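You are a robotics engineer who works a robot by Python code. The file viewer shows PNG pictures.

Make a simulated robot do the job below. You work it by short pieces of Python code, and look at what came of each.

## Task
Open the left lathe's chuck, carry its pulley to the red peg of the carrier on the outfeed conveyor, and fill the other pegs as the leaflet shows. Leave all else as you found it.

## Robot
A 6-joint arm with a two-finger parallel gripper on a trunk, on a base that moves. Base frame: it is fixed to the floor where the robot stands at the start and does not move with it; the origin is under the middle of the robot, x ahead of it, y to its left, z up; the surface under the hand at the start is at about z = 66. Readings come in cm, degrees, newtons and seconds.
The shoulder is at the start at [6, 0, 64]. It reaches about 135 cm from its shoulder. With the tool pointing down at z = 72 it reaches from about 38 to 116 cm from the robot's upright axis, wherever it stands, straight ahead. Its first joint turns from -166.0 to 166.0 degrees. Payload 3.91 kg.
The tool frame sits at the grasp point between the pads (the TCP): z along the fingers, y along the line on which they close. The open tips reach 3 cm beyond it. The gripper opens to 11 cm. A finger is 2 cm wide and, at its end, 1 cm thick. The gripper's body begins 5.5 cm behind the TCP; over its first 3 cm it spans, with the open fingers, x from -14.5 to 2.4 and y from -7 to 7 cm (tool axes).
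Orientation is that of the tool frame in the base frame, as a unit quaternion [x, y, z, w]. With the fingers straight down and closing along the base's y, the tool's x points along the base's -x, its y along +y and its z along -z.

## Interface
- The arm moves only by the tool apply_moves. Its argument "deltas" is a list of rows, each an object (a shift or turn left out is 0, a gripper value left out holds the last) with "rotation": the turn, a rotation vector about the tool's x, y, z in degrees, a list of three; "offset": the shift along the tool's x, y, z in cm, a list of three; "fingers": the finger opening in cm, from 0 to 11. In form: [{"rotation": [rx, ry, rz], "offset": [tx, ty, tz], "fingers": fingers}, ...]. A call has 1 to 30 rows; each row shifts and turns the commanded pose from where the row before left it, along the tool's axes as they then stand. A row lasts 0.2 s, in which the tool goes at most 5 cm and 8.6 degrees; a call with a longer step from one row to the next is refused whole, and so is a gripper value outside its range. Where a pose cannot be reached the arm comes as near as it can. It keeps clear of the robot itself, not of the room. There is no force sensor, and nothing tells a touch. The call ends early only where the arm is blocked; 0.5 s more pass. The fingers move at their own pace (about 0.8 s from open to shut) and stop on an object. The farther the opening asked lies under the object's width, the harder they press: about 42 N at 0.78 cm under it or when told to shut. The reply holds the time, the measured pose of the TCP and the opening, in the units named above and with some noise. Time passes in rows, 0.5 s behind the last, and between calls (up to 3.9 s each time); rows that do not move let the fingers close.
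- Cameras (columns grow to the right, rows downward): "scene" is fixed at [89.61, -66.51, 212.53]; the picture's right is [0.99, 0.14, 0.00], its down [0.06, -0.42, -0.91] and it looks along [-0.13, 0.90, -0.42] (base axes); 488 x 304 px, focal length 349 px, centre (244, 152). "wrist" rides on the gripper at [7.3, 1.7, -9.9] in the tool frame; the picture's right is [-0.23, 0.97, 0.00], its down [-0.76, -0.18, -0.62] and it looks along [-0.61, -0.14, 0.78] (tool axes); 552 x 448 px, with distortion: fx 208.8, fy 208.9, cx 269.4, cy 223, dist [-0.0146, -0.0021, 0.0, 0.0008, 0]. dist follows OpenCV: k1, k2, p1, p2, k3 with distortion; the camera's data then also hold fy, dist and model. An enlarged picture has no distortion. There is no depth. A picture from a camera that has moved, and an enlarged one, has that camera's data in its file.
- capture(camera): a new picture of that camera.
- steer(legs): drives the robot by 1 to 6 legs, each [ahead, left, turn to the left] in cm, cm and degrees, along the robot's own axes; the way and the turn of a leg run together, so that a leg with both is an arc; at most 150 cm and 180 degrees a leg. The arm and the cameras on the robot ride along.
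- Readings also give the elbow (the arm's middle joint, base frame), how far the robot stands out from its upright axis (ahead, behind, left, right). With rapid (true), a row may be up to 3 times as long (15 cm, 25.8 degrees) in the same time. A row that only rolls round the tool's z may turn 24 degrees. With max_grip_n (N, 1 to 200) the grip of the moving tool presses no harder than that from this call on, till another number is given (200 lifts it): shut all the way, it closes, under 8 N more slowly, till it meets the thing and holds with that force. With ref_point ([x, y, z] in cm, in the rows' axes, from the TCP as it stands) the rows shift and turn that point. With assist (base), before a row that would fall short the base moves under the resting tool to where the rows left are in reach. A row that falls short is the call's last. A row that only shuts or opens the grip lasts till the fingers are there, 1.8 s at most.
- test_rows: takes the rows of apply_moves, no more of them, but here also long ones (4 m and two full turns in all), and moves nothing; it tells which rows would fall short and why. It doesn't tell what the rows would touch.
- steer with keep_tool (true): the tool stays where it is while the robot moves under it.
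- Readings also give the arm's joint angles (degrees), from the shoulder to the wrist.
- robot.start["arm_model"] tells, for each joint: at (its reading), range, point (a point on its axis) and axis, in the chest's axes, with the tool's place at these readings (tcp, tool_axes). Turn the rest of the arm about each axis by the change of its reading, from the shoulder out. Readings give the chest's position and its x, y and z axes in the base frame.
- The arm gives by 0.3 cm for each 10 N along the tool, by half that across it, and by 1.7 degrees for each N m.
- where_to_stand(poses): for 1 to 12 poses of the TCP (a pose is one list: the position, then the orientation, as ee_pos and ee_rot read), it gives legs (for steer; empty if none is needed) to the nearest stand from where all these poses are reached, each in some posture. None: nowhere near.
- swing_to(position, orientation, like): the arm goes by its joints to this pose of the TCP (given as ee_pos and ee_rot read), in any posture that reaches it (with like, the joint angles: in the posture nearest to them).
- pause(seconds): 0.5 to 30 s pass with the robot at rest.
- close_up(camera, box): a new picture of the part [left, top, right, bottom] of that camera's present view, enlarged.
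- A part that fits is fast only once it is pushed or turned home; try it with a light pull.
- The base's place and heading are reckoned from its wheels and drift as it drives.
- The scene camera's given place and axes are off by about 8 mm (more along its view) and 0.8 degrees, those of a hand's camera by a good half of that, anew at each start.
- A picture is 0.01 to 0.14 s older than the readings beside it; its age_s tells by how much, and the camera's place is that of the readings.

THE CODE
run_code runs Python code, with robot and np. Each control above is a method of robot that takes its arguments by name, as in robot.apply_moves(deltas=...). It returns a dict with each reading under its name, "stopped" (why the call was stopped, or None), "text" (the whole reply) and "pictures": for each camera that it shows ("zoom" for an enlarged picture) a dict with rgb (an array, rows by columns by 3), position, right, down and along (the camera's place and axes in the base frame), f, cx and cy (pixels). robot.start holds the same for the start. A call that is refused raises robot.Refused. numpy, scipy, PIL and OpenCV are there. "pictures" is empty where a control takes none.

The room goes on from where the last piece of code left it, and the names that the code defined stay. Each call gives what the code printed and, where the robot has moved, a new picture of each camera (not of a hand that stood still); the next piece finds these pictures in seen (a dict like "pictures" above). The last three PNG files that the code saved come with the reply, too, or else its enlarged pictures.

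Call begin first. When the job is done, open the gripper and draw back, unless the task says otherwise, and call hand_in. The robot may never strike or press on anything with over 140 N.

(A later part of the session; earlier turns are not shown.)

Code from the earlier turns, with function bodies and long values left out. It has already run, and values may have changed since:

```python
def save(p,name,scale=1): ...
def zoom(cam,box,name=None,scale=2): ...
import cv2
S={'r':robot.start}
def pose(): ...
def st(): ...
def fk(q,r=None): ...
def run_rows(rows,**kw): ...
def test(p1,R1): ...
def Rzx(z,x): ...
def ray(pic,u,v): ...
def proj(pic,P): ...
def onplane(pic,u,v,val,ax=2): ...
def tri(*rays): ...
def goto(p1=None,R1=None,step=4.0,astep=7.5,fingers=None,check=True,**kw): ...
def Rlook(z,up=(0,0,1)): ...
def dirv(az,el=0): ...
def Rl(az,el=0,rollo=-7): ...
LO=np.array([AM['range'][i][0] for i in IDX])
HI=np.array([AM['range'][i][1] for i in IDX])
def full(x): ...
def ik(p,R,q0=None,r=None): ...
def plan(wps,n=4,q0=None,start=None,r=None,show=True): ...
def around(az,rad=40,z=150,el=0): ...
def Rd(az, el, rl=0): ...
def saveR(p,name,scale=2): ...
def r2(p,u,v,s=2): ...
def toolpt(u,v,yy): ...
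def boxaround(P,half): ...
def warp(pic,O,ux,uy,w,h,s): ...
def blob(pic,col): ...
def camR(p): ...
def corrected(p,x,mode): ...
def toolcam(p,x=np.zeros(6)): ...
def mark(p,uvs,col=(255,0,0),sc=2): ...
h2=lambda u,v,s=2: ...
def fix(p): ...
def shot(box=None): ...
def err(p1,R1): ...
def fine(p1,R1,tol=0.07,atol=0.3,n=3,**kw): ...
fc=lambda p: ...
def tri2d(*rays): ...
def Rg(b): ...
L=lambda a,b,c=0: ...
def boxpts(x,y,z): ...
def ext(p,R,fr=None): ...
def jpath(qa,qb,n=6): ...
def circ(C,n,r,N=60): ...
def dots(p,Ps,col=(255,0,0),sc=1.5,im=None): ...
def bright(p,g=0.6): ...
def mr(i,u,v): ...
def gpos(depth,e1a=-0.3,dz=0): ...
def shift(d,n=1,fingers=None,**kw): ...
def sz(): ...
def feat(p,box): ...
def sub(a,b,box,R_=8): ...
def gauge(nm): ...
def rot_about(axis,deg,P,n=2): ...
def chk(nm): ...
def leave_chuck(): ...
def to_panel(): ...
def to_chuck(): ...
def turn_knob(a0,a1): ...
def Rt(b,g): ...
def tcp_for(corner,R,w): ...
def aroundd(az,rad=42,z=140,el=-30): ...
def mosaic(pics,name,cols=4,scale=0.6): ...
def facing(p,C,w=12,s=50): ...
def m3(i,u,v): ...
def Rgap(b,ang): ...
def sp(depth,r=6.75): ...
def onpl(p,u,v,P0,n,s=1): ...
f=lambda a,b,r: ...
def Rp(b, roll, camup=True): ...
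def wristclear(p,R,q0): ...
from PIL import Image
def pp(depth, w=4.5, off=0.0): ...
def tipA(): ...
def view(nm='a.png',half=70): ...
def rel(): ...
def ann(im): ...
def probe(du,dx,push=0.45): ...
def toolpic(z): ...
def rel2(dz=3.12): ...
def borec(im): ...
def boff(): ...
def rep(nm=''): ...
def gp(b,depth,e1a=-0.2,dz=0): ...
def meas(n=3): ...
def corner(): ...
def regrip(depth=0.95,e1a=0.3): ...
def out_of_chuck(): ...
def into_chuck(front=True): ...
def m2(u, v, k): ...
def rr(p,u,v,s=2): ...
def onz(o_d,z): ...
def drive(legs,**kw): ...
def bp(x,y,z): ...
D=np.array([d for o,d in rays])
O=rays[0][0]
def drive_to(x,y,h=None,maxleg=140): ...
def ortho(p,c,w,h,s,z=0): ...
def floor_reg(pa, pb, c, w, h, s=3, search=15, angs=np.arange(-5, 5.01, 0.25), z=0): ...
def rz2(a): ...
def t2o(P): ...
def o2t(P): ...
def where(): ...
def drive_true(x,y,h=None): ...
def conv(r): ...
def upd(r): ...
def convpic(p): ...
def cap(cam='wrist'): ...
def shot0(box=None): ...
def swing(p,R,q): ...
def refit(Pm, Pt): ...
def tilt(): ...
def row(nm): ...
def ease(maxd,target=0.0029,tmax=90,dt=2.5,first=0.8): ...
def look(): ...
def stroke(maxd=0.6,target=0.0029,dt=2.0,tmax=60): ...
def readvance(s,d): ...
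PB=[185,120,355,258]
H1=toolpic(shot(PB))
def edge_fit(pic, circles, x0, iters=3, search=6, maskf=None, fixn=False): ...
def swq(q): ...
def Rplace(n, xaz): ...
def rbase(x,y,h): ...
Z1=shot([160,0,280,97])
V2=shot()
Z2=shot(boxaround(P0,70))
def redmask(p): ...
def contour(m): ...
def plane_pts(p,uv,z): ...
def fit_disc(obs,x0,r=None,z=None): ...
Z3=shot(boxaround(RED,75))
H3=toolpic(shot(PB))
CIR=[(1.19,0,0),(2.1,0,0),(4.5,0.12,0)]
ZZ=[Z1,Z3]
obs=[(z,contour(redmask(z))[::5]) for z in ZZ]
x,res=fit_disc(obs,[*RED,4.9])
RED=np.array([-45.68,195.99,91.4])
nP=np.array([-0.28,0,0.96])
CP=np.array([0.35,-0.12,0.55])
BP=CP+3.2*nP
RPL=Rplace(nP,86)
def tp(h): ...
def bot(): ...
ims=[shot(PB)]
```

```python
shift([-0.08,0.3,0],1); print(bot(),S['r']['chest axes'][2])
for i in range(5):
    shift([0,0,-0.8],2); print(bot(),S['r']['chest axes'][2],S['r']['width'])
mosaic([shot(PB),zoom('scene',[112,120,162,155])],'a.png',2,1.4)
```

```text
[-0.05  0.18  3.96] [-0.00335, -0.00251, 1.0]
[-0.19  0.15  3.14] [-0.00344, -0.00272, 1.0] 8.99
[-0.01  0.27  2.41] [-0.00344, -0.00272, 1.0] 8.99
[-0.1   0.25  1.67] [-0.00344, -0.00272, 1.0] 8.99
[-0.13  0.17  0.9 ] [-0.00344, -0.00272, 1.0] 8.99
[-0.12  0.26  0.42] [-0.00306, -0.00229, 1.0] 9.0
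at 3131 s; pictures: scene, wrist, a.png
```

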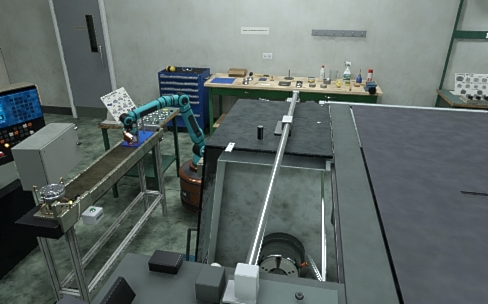

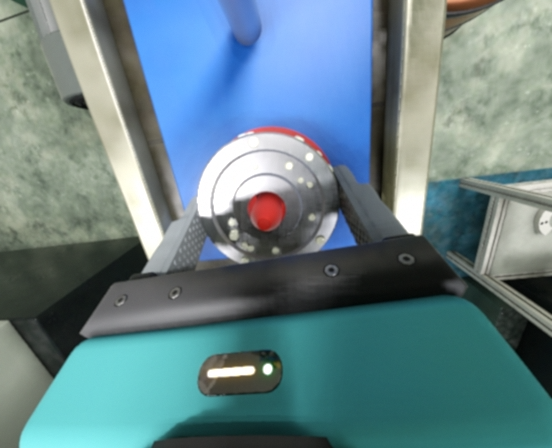

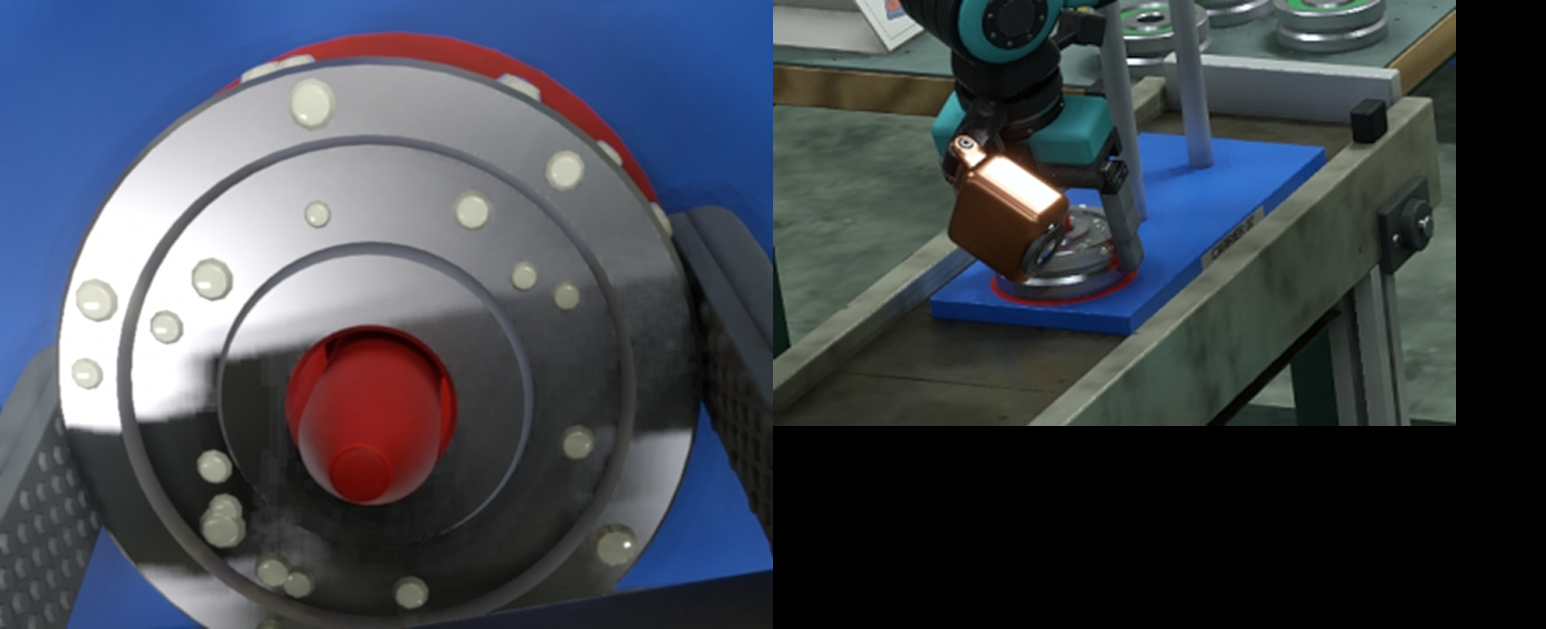

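```python
shift([0,0,0.1],1)
upd(robot.apply_moves(deltas=[{'fingers':10.8}]))
shift([0,0,5],3); shift([0,-5,6],3)
goto([-44,192,112],Rd(265,-88),step=3,astep=5,fingers=11)
a=shot(); z=shot(boxaround(RED+[0,0,3],80))
mosaic([a,z,zoom('scene',[112,120,162,155])],'a.png',3,1)
```

```text
at 3136 s; pictures: scene, wrist, a.png
```

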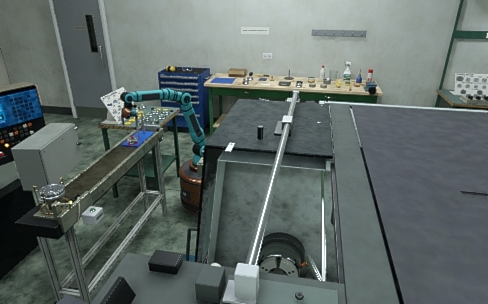

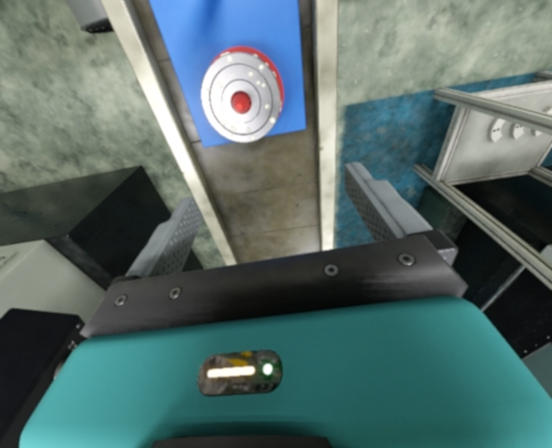

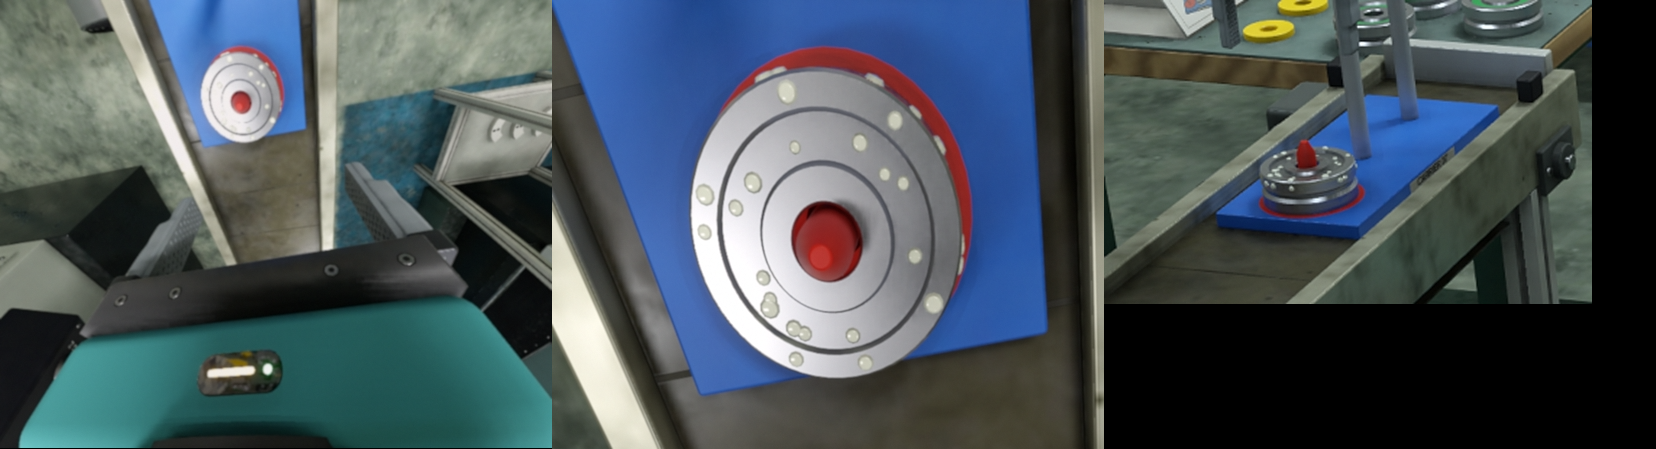

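```python
goto([-44,192,120],Rd(255,-80),step=4,astep=6)
TV=[]
for P,R in [([-42,212,119],Rd(230,-78)),([-32,208,116],Rd(185,-75)),([-36,222,117],Rd(200,-78)),([-46,213,117],Rd(185,-90))]:
    goto(P,R); upd(robot.pause(seconds=0.5)); TV.append(shot()); print(S['r']['joint angles'])
mosaic([bright(p,0.8) for p in TV],'a.png',2,1.4)
```

```text
[-36.0, -5.2, 0.0, 83.3, 3.1, 89.9, -13.8]
[-51.2, -10.0, 0.0, 91.6, -11.0, 87.9, 45.0]
[-32.5, -15.4, 0.0, 94.8, -2.4, 89.0, 12.1]
[-33.7, 1.5, 0.0, 77.9, -0.1, 100.4, 28.4]
at 3146 s; pictures: scene, wrist, a.png
```

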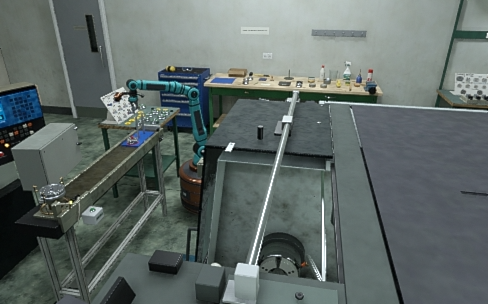

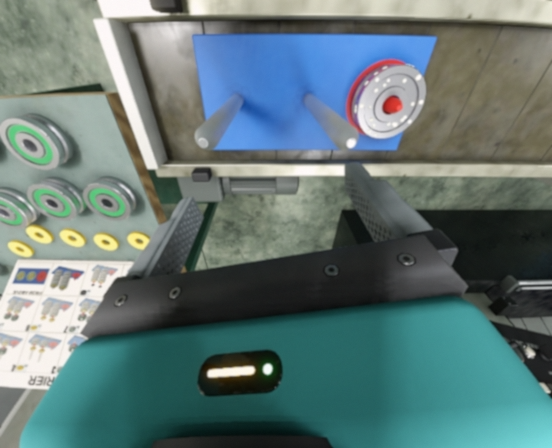

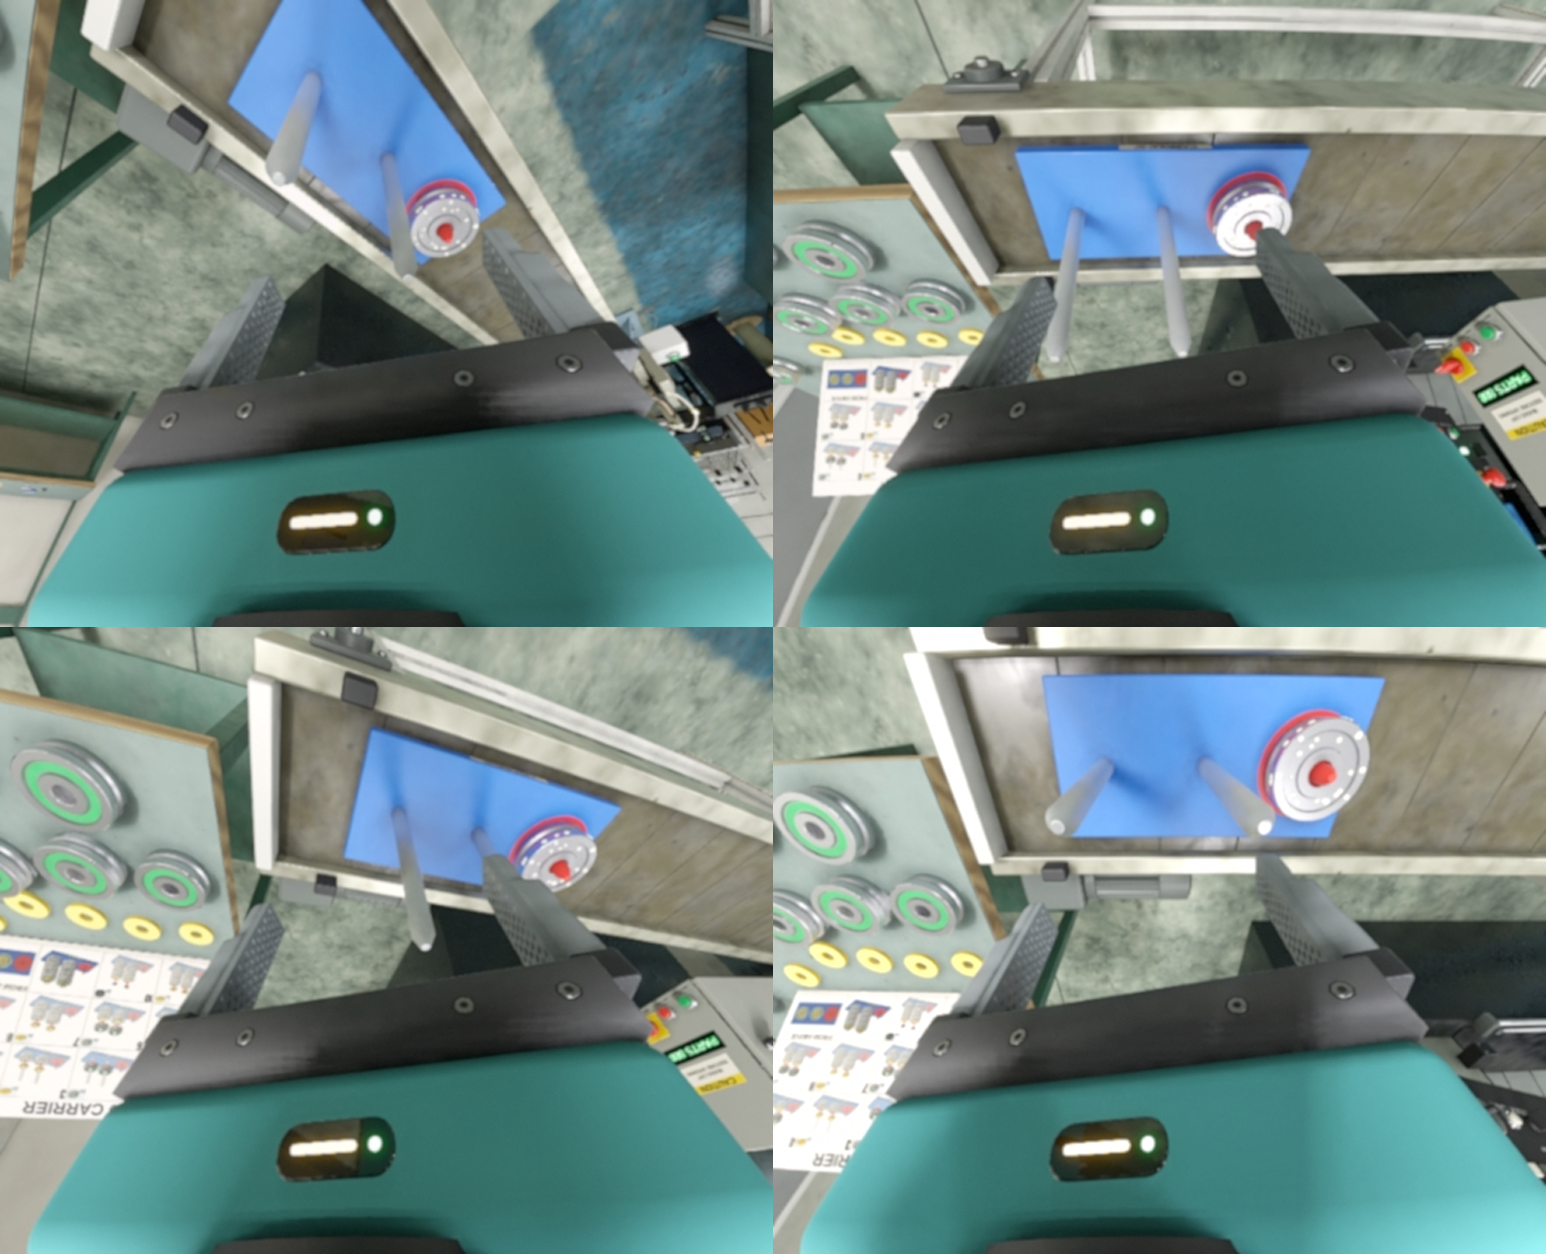

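```python
def mr(k,u,v,P=TV,sc=1.4): return ray(P[k],(u-(k%2)*773+.5)/sc-.5,(v-(k//2)*627+.5)/sc-.5)
print('T1',tri(mr(0,406,274),mr(1,1182,354),mr(3,1265,828)))
print('T2',tri(mr(0,279,177),mr(1,1055,359),mr(2,425,946),mr(3,1057,827)))
print('plate corners',tri(mr(1,1017,152),mr(2,371,730),mr(3,1043,676)),tri(mr(1,1309,147),mr(2,621,806),mr(3,1385,678),mr(0,505,205)),tri(mr(0,229,104),mr(2,344,857),mr(3,1057,836)))
print('stop',tri(mr(2,251,678),mr(3,905,655),mr(1,891,152)))
print('rail',tri(mr(2,256,640),mr(1,886,115)),'sensor',tri(mr(1,975,132),mr(2,357,694)))
goto([-52,262,125],Rd(180,-88)); upd(robot.pause(seconds=0.5)); st()
W1=shot(); save(bright(W1,0.9),'a.png',2)
```

```text
T1 (array([-44.23, 206.76, 111.84]), [0.12, 0.05, 0.07])
T2 (array([-42.66, 217.23, 111.86]), [0.09, 0.03, 0.08, 0.09])
plate corners (array([-34.68, 221.32,  91.11]), [0.04, 0.01, 0.04]) (array([-39.19, 189.7 ,  91.1 ]), [0.28, 0.17, 0.05, 0.44]) (array([-48.21, 223.41,  93.73]), [0.59, 0.45, 0.59])
stop (array([-31.63, 231.59,  93.89]), [0.2, 0.17, 0.12])
rail (array([-29.28, 231.14,  91.95]), [0.07, 0.07]) sensor (array([-31.48, 222.97,  93.85]), [0.13, 0.13])
t 3150.4 pos [-52.031, 261.947, 125.35] rot [0.9998, 0.001, -0.0181, -0.0014] w 10.8 
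 q [16.1, 2.2, 0.0, 67.8, 0.5, 107.8, -16.5] base [np.float64(9.42), np.float64(245.57), np.float64(179.76)] elbow [-3.056, 247.45, 122.85] out [76.3, 30.5, 30.5, 30.5] stopped None
at 3150 s; pictures: scene, wrist, a.png
```

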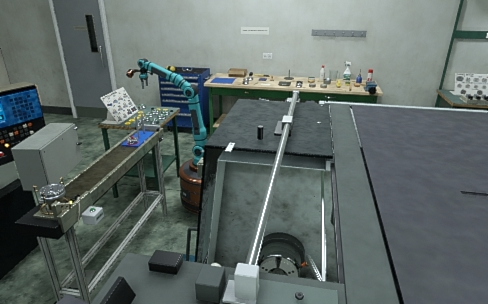

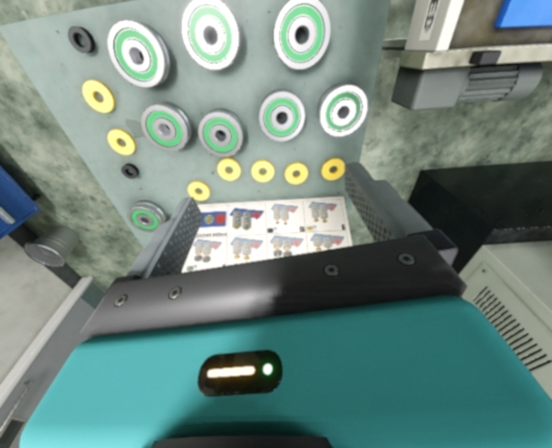

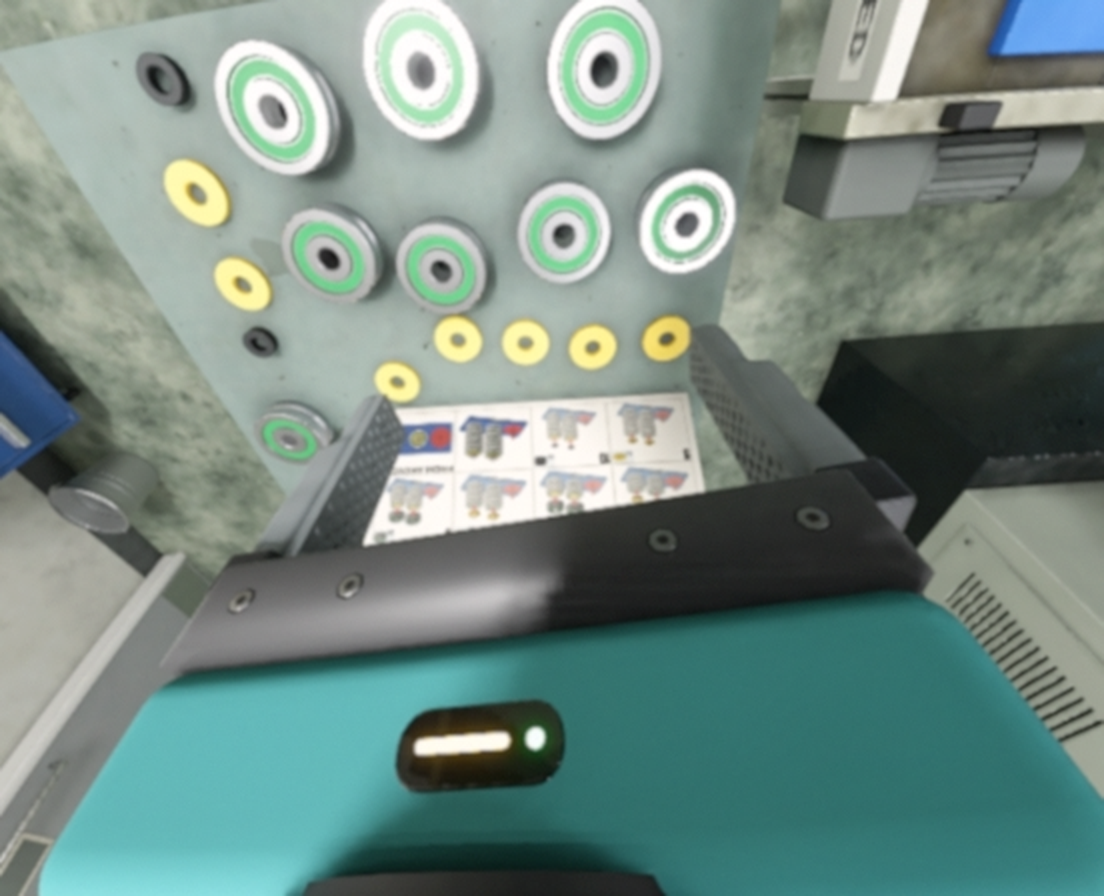

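```python
T1t=np.array([-44.23,206.76,111.85]); T2t=np.array([-42.66,217.23,111.85])
WV=[W1]
for P,R in [([-58,285,118],Rd(170,-85)),([-62,248,115],Rd(180,-85)),([-44,272,112],Rd(175,-80))]:
    goto(P,R); upd(robot.pause(seconds=0.5)); WV.append(shot()); print(S['r']['joint angles'])
mosaic([bright(p,0.9) for p in WV],'a.png',2,1.4)
Image.fromarray(np.hstack([ortho(p,(-65,270),80,90,7,z=88) for p in WV[:3]])).save('b.png')
```

```text
[32.8, 14.6, 0.0, 60.6, 2.2, 100.2, -22.7]
[1.6, 5.1, 0.0, 76.0, 0.0, 93.2, -1.9]
[30.3, -7.7, 0.0, 92.9, 4.2, 85.8, -25.7]
at 3160 s; pictures: scene, wrist, a.png, b.png
```

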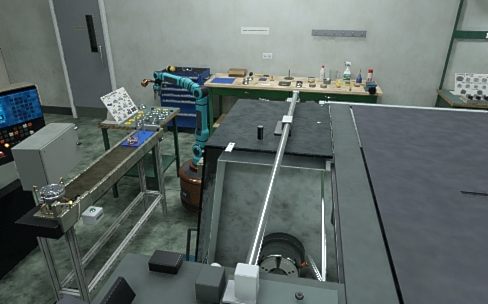

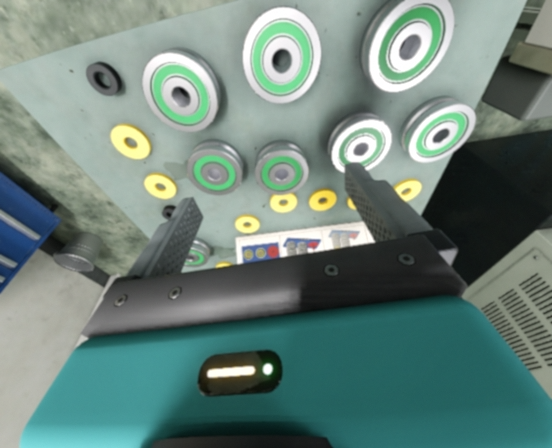

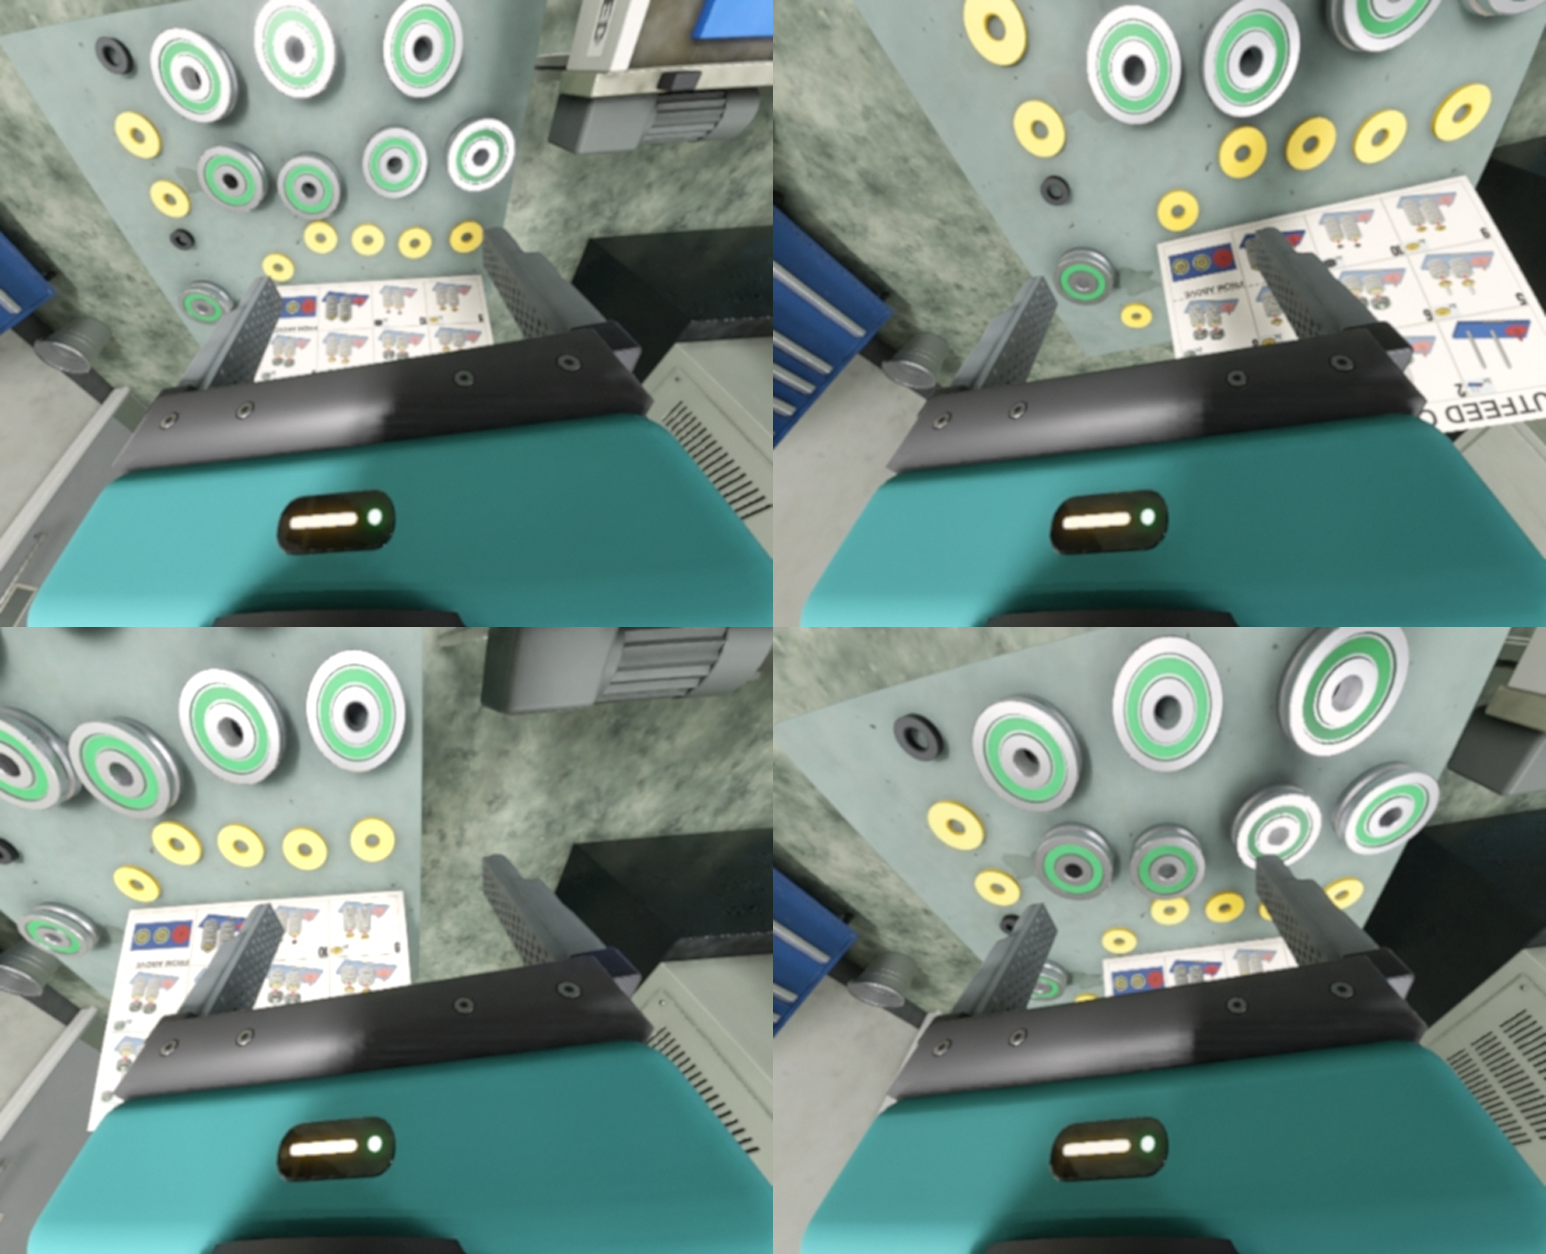

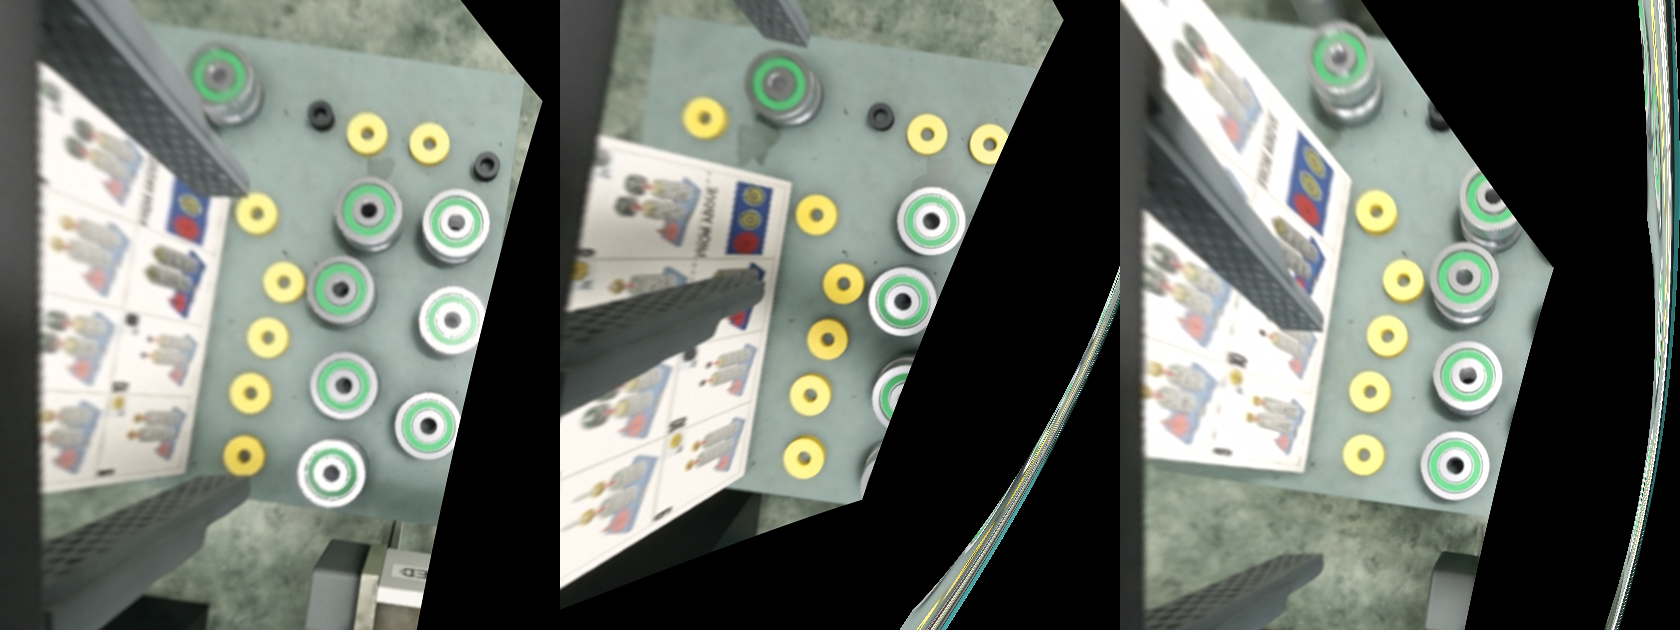

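```python
def greenmask(p):
    r=p['rgb'].astype(float); return ((r[...,1]-np.maximum(r[...,0],r[...,2]))>0.16*r[...,1]+4).astype(np.uint8)
def yellowmask(p):
    r=p['rgb'].astype(float); return ((np.minimum(r[...,0],r[...,1])-r[...,2])>0.22*r[...,0]+8).astype(np.uint8)
def blobs(m,amin=40):
    cs,h=cv2.findContours(m,cv2.RETR_CCOMP,cv2.CHAIN_APPROX_NONE); out=[]
    for i,c in enumerate(cs):
        if h[0][i][3]==-1 and cv2.contourArea(c)>amin and h[0][i][2]!=-1:
            kids=[cs[j] for j in range(len(cs)) if h[0][j][3]==i]; k=max(kids,key=cv2.contourArea)
            out.append((c[:,0,:].astype(float),k[:,0,:].astype(float)))
    return out
def undist(p,uv):
    if p.get('dist') is not None and np.any(p['dist']):
        K=np.array([[p['f'],0,p['cx']],[0,p.get('fy',p['f']),p['cy']],[0,0,1]]); xy=cv2.undistortPoints(uv.reshape(-1,1,2),K,np.array(p['dist'],float))[:,0]
        return xy*p['f']+[p['cx'],p['cy']]
    return uv
for mk,z0,r0,nm in [(greenmask,91.5,3.2,'roller'),(yellowmask,88.5,2.8,'washer')]:
    G={}
    for p in WV:
        for c,k in blobs(mk(p)):
            uv=undist(p,c); P=plane_pts(p,uv,z0); cen=(P.min(0)+P.max(0))/2
            if abs((P.max(0)-P.min(0))[:2].mean()/2-r0)>0.7: continue
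            key=next((q for q in G if np.hypot(q[0]-cen[0],q[1]-cen[1])<2.5),(round(cen[0],1),round(cen[1],1))); G.setdefault(key,[]).append((p,uv))
    for key,obs in G.items():
        print(nm,key,len(obs),fit_disc(obs,[*key,z0,r0]) if len(obs)>1 else '')
print('leaflet',tri(mr(1,1466,177,WV),mr(2,402,892,WV),mr(0,481,276,WV)),tri(mr(1,1157,243,WV),mr(2,128,910,WV),mr(3,1104,961,WV)),tri(mr(2,90,1130,WV),(O,D[1])))
```

```text
roller (np.float64(-71.5), np.float64(300.9)) 2 (array([-71.88, 301.39,  91.03,   3.46]), np.float64(0.06482238480498848))
roller (np.float64(-55.5), np.float64(272.7)) 4 (array([-55.56, 272.75,  91.2 ,   3.3 ]), np.float64(0.050798947100566316))
roller (np.float64(-51.8), np.float64(283.2)) 3 (array([-51.79, 283.31,  91.12,   3.27]), np.float64(0.07746910523598505))
roller (np.float64(-55.0), np.float64(259.9)) 2 (array([-55.15, 259.99,  91.07,   3.23]), np.float64(0.03591474226065894))
roller (np.float64(-40.2), np.float64(281.5)) 2 (array([-40.14, 281.53,  91.48,   3.22]), np.float64(0.04392138795119527))
roller (np.float64(-43.8), np.float64(254.6)) 2 (array([-43.8 , 254.5 ,  91.14,   3.21]), np.float64(0.02503671783308281))
roller (np.float64(-56.8), np.float64(248.2)) 2 (array([-56.77, 248.24,  91.18,   3.22]), np.float64(0.03196277396273128))
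roller (np.float64(-40.6), np.float64(268.7)) 1 
washer (np.float64(-68.0), np.float64(284.0)) 3 (array([-68.23, 284.27,  88.13,   2.97]), np.float64(0.07179060171836249))
washer (np.float64(-68.9), np.float64(258.8)) 3 (array([-68.99, 258.83,  88.3 ,   2.91]), np.float64(0.06492933929710576))
washer (np.float64(-66.3), np.float64(266.6)) 4 (array([-66.61, 266.7 ,  88.19,   2.94]), np.float64(0.07443995705654505))
washer (np.float64(-69.8), np.float64(250.0)) 4 (array([-69.96, 249.88,  88.1 ,   2.96]), np.float64(0.10989437850306594))
washer (np.float64(-64.0), np.float64(274.4)) 4 (array([-64.29, 274.5 ,  88.2 ,   2.93]), np.float64(0.0765891624401096))
washer (np.float64(-52.4), np.float64(295.3)) 3 (array([-52.52, 295.71,  88.04,   2.89]), np.float64(0.060133572533643154))
washer (np.float64(-43.7), np.float64(293.9)) 3 (array([-43.69, 294.27,  88.01,   2.87]), np.float64(0.05620136766359596))
leaflet (array([-78.55, 247.52,  88.69]), [0.05, 0.03, 0.08]) (array([-71.44, 288.55,  88.91]), [0.16, 0.03, 0.13]) (array([-75.56, 275.84, 118.18]), [0.46, 0.46])
at 3160 s; pictures: none, as the robot has not moved
```

```python
sc0=cap('scene'); Pq=np.array([-28,240,125.])
v=Pq-np.array(sc0['position']); v/=np.linalg.norm(v)
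zz=np.array([0,0,-1.]); zz-=v*(zz@v); zz/=np.linalg.norm(zz)
xx=np.cross(v,zz); xx*=np.sign(xx[0])
Rq=Rzx(zz,xx); plan([(Pq,Rq)],n=2)
goto([-40,255,122],Rd(185,-80)); goto(Pq,Rq); upd(robot.pause(seconds=0.5))
u,w=proj(sc0,Pq-zz*9)[0]; z=zoom('scene',[int(u-32),int(w-20),int(u+32),int(w+20)])
p,R=pose(); im,_=warp(z,p+R.apply([0,0,-9]),R.apply([1,0,0]),R.apply([0,0,1]),50,36,20)
Image.fromarray((255*(im/255.)**0.7).astype(np.uint8)).save('a.png')
```

```text
[ 18. -16.  93.   8. 102. -25.] err 0.0 elbow [ 15. 242. 122.] wrist [-35. 259. 139.]
[ -2. -20.  90.  15. 115. -14.] err 0.0 elbow [ 20. 246. 121.] wrist [-30. 245. 145.]
-
at 3165 s; pictures: scene, wrist, a.png
```

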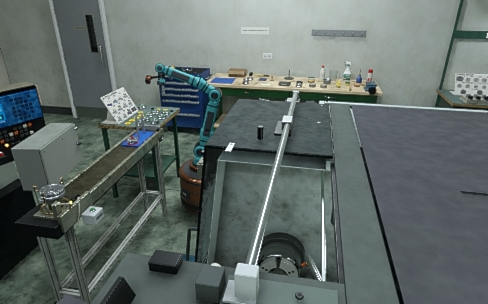

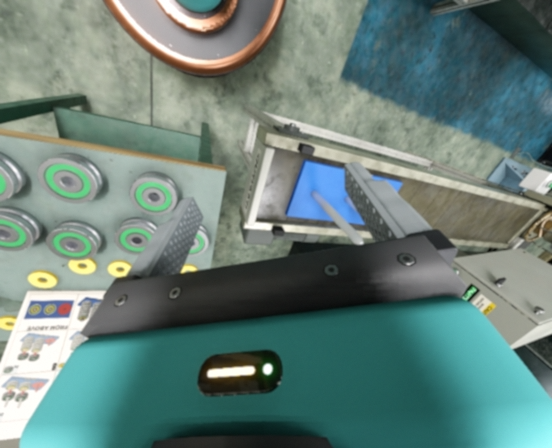

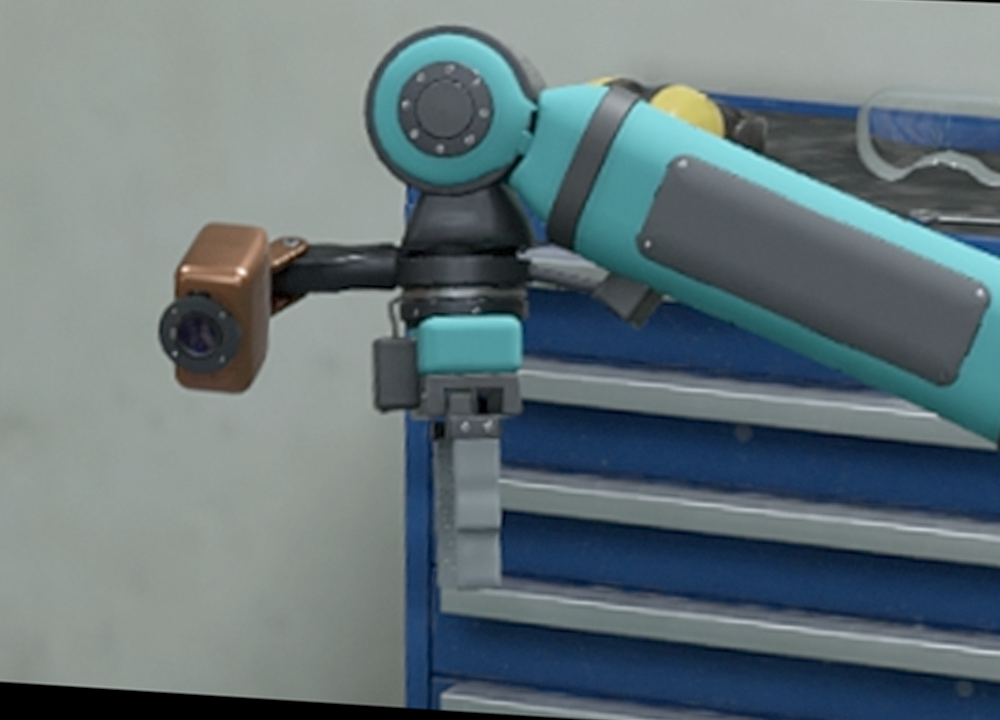

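```python
RA_=np.array([-40.6,268.7,91.15])
CV=[]
for P,R in [([-46,268.5,104],Rd(172,-90)),([-33,274,102],Rd(190,-60)),([-36,258,104],Rd(150,-70))]:
    goto(P,R); upd(robot.pause(seconds=0.4)); CV.append((shot(),shot(boxaround(RA_-[0,0,1.5],75))))
mosaic([c[0] for c in CV]+[c[1] for c in CV],'a.png',3,1)
print(LO,HI)
```

```text
Traceback (most recent call last):
  File "code182", line 4, in <module>
    goto(P,R); upd(robot.pause(seconds=0.4)); CV.append((shot(),shot(boxaround(RA_-[0,0,1.5],75))))
                   ~~~~~~~~~~~^^^^^^^^^^^^^
Refused: 0.4 is not a number from 0.5 to 30
at 3168 s; pictures: scene, wrist
```

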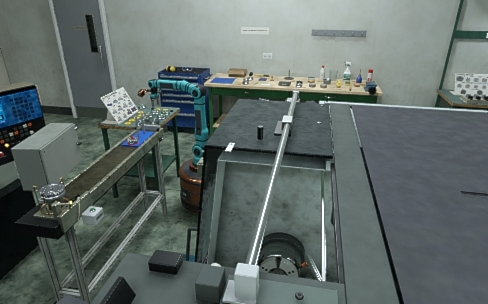

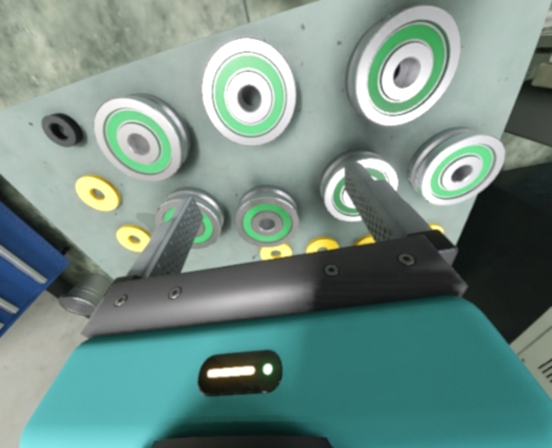

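```python
def rest(): upd(robot.pause(seconds=0.5))
CV=[]
for P,R in [([-46,268.5,104],Rd(172,-90)),([-33,274,101],Rd(190,-55)),([-36,258,104],Rd(150,-70))]:
    goto(P,R); rest(); CV.append((shot(),shot(boxaround(RA_-[0,0,1.5],75))))
mosaic([c[0] for c in CV]+[c[1] for c in CV],'a.png',3,1)
print(LO,HI)
```

```text
[-164.  -84.    2. -164. -115. -172.] [164. 118. 147. 164. 115. 172.]
at 3174 s; pictures: scene, wrist, a.png
```

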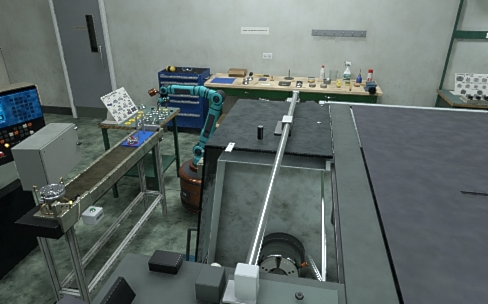

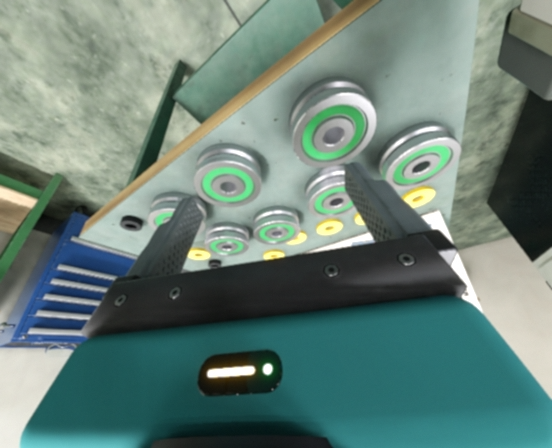

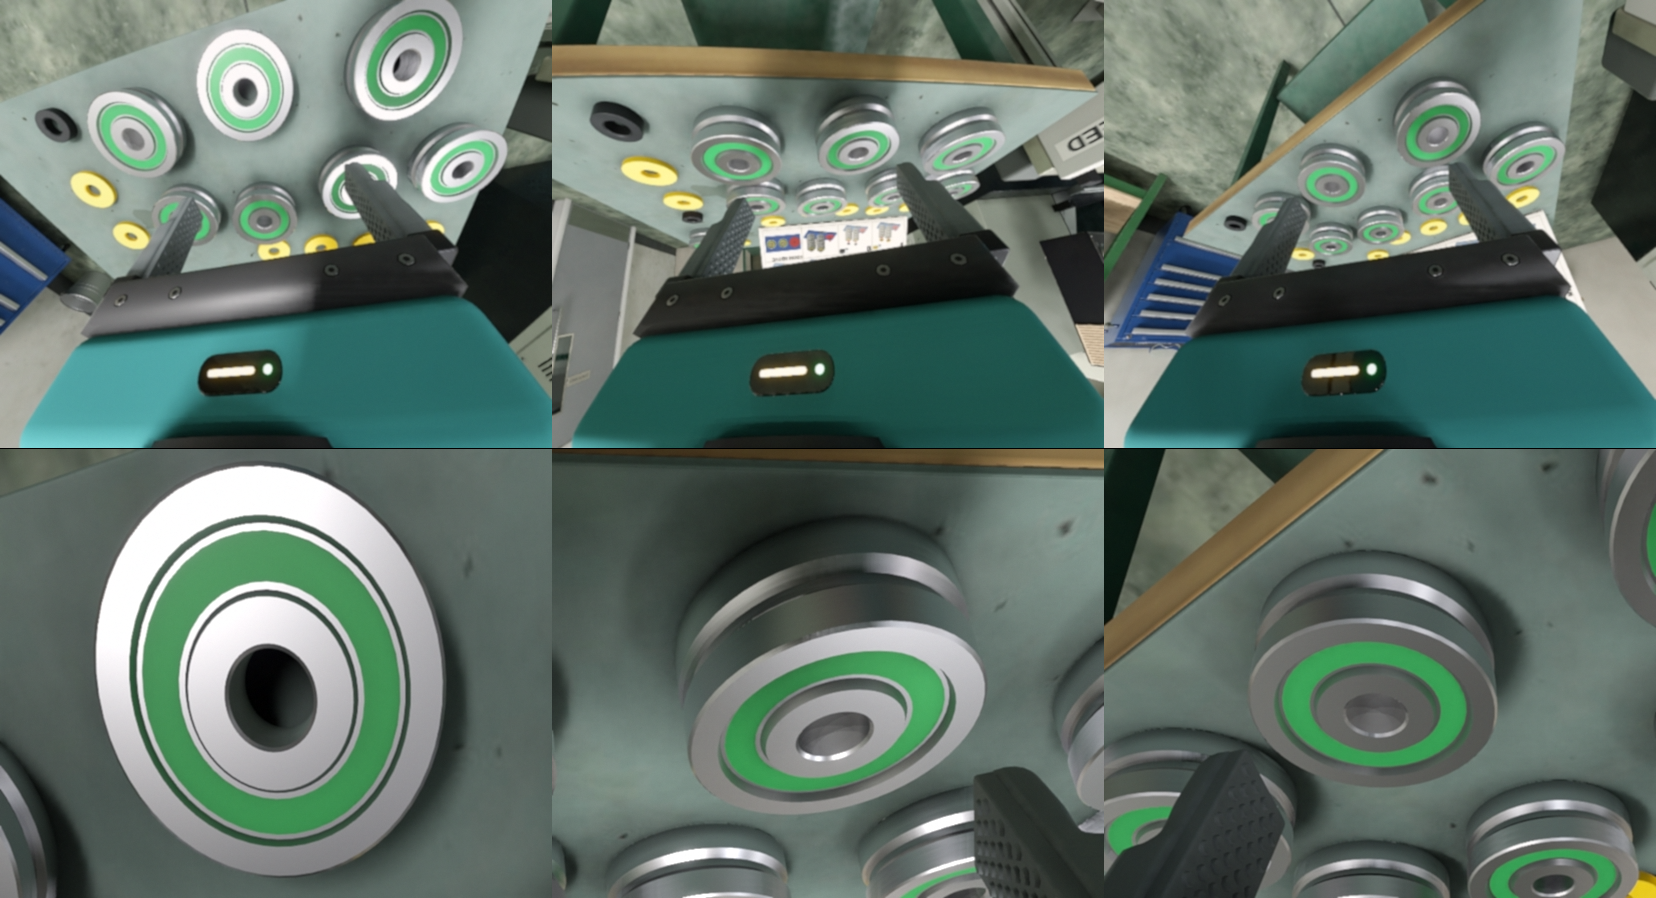

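```python
Zs=[c[1] for c in CV]; Fs=[c[0] for c in CV]
print(tri(ray(Zs[0],328,25),ray(Zs[1],386,82),ray(Zs[2],325,31)),tri(ray(Zs[0],468,119),ray(Zs[1],512,79),ray(Zs[2],443,19)))
print('bore top',tri(ray(Zs[0],271,249),ray(Zs[1],835-552,737-448),ray(Zs[2],1376-1104,714-448)))
c,k=max(blobs(greenmask(Zs[0])),key=lambda b:len(b[0]))
for zt in (91.15,):
    print(fit_disc([(Zs[0],c)],[*RA_,3.2],z=zt),fit_disc([(Zs[0],k)],[*RA_,2.2],z=zt))
for zt in (91.45,):
    for u,v in [(96,660-448),(443,690-448),(255,462-448),(285,876-448),(225,695-448),(317,700-448)]: P=onplane(Zs[0],u,v,zt); print(P,np.hypot(P[0]+40.6,P[1]-268.7))
ZT=87.9
print('edge',[onplane(Fs[0],u,v,ZT).round(2) for u,v in [(0,103),(160,42),(300,3)]],[onplane(Fs[1],u-552,v,ZT).round(2) for u,v in [(552,78),(830,75),(1090,92)]],[onplane(Fs[2],u-1104,v,ZT).round(2) for u,v in [(1187,236),(1483,3)]])
```

```text
(array([-37.89, 264.54,  86.01]), [1.53, 0.84, 1.61]) (array([-40.44, 260.83,  85.15]), [1.69, 0.88, 1.14])
bore top (array([-40.62, 268.62,  91.57]), [0.02, 0.08, 0.08])
(array([-40.67, 268.64,  91.15,   3.31]), np.float64(0.0054308347845524185)) (array([-40.65, 268.64,  91.15,   2.42]), np.float64(0.005381754415659135))
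[-38.33 272.36  91.45] 4.310996140431397
[-42.09 264.45  91.45] 4.503634659877746
[-36.51 267.04  91.45] 4.412190659665303
[-44.84 270.16  91.45] 4.481214624358333
[-40.16 269.7   91.45] 1.0881214675293933
[-41.12 267.54  91.45] 1.2726105148803954
edge [array([-31.22, 295.5 ,  87.9 ]), array([-34.06, 274.94,  87.9 ]), array([-36.44, 261.67,  87.9 ])] [array([-31.65, 292.44,  87.9 ]), array([-34.16, 271.47,  87.9 ]), array([-38.91, 240.87,  87.9 ])] [array([-30.37, 303.17,  87.9 ]), array([-38.03, 246.43,  87.9 ])]
at 3174 s; pictures: none, as the robot has not moved
```

```python
RA_=np.array([-40.65,268.63,91.55])
mosaic([dots(bright(z),np.vstack([circ([RA_[0],RA_[1],zz],[0,0,1],r,70) for zz,r in [(91.5,4.4),(88.0,4.4),(91.55,1.15)]]),sc=1.5) for z in Zs[1:]],'a.png',2,1)
def Rh(az,el=-22): return Rd(az,el)
for nm,P,az in [('Ra',[-40.65,268.6,89.8],171),('Rb',[-40.1,281.5,89.8],171),('Rc',[-43.8,254.5,89.8],171),('T1 lo',[-44.2,206.8,96],195),('T1 hi',[-44.2,206.8,115],195),('T2 lo',[-42.7,217.2,96],195),('T2 hi',[-42.7,217.2,115],195),('mid',[-41,245,116],180)]:
    R=Rh(az); q_,e=ik(np.array(P)-R.apply([0,0,1.5]),R,[0,-20,0,130,0,30,0]); print(nm,q_.round(),round(e,2),fk(q_)[2][3].round(),fk(q_)[2][5].round())
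```

```text
Ra [ 39. -23.   0. 142. -83. -28.  70.] 0.0 [ 18. 234. 120.] [-21. 265.  98.]
Rb [ 54. -13.   0. 135. -88. -41.  66.] 0.0 [  9. 239. 123.] [-20. 278.  98.]
Rc [ 11. -27.   0. 144. -25.  -6.  24.] 0.0 [ 26. 241. 119.] [-24. 251.  98.]
T1 lo [-50. -12.   0. 127. -88.  32. 102.] 0.0 [  9. 252. 123.] [-24. 212. 104.]
T1 hi [-50. -15.   0. 109. -59.  38.  67.] 0.0 [ 11. 254. 122.] [-24. 212. 123.]
T2 lo [-42. -21.   0. 134. -86.  24.  97.] 0.0 [ 16. 257. 121.] [-23. 222. 104.]
T2 hi [-41. -24.   0. 115. -49.  33.  55.] 0.0 [ 18. 259. 120.] [-23. 222. 123.]
mid [ -2. -35.   0. 120.  -4.  26.   4.] 0.0 [ 34. 247. 115.] [-21. 245. 124.]
at 3174 s; pictures: a.png
```

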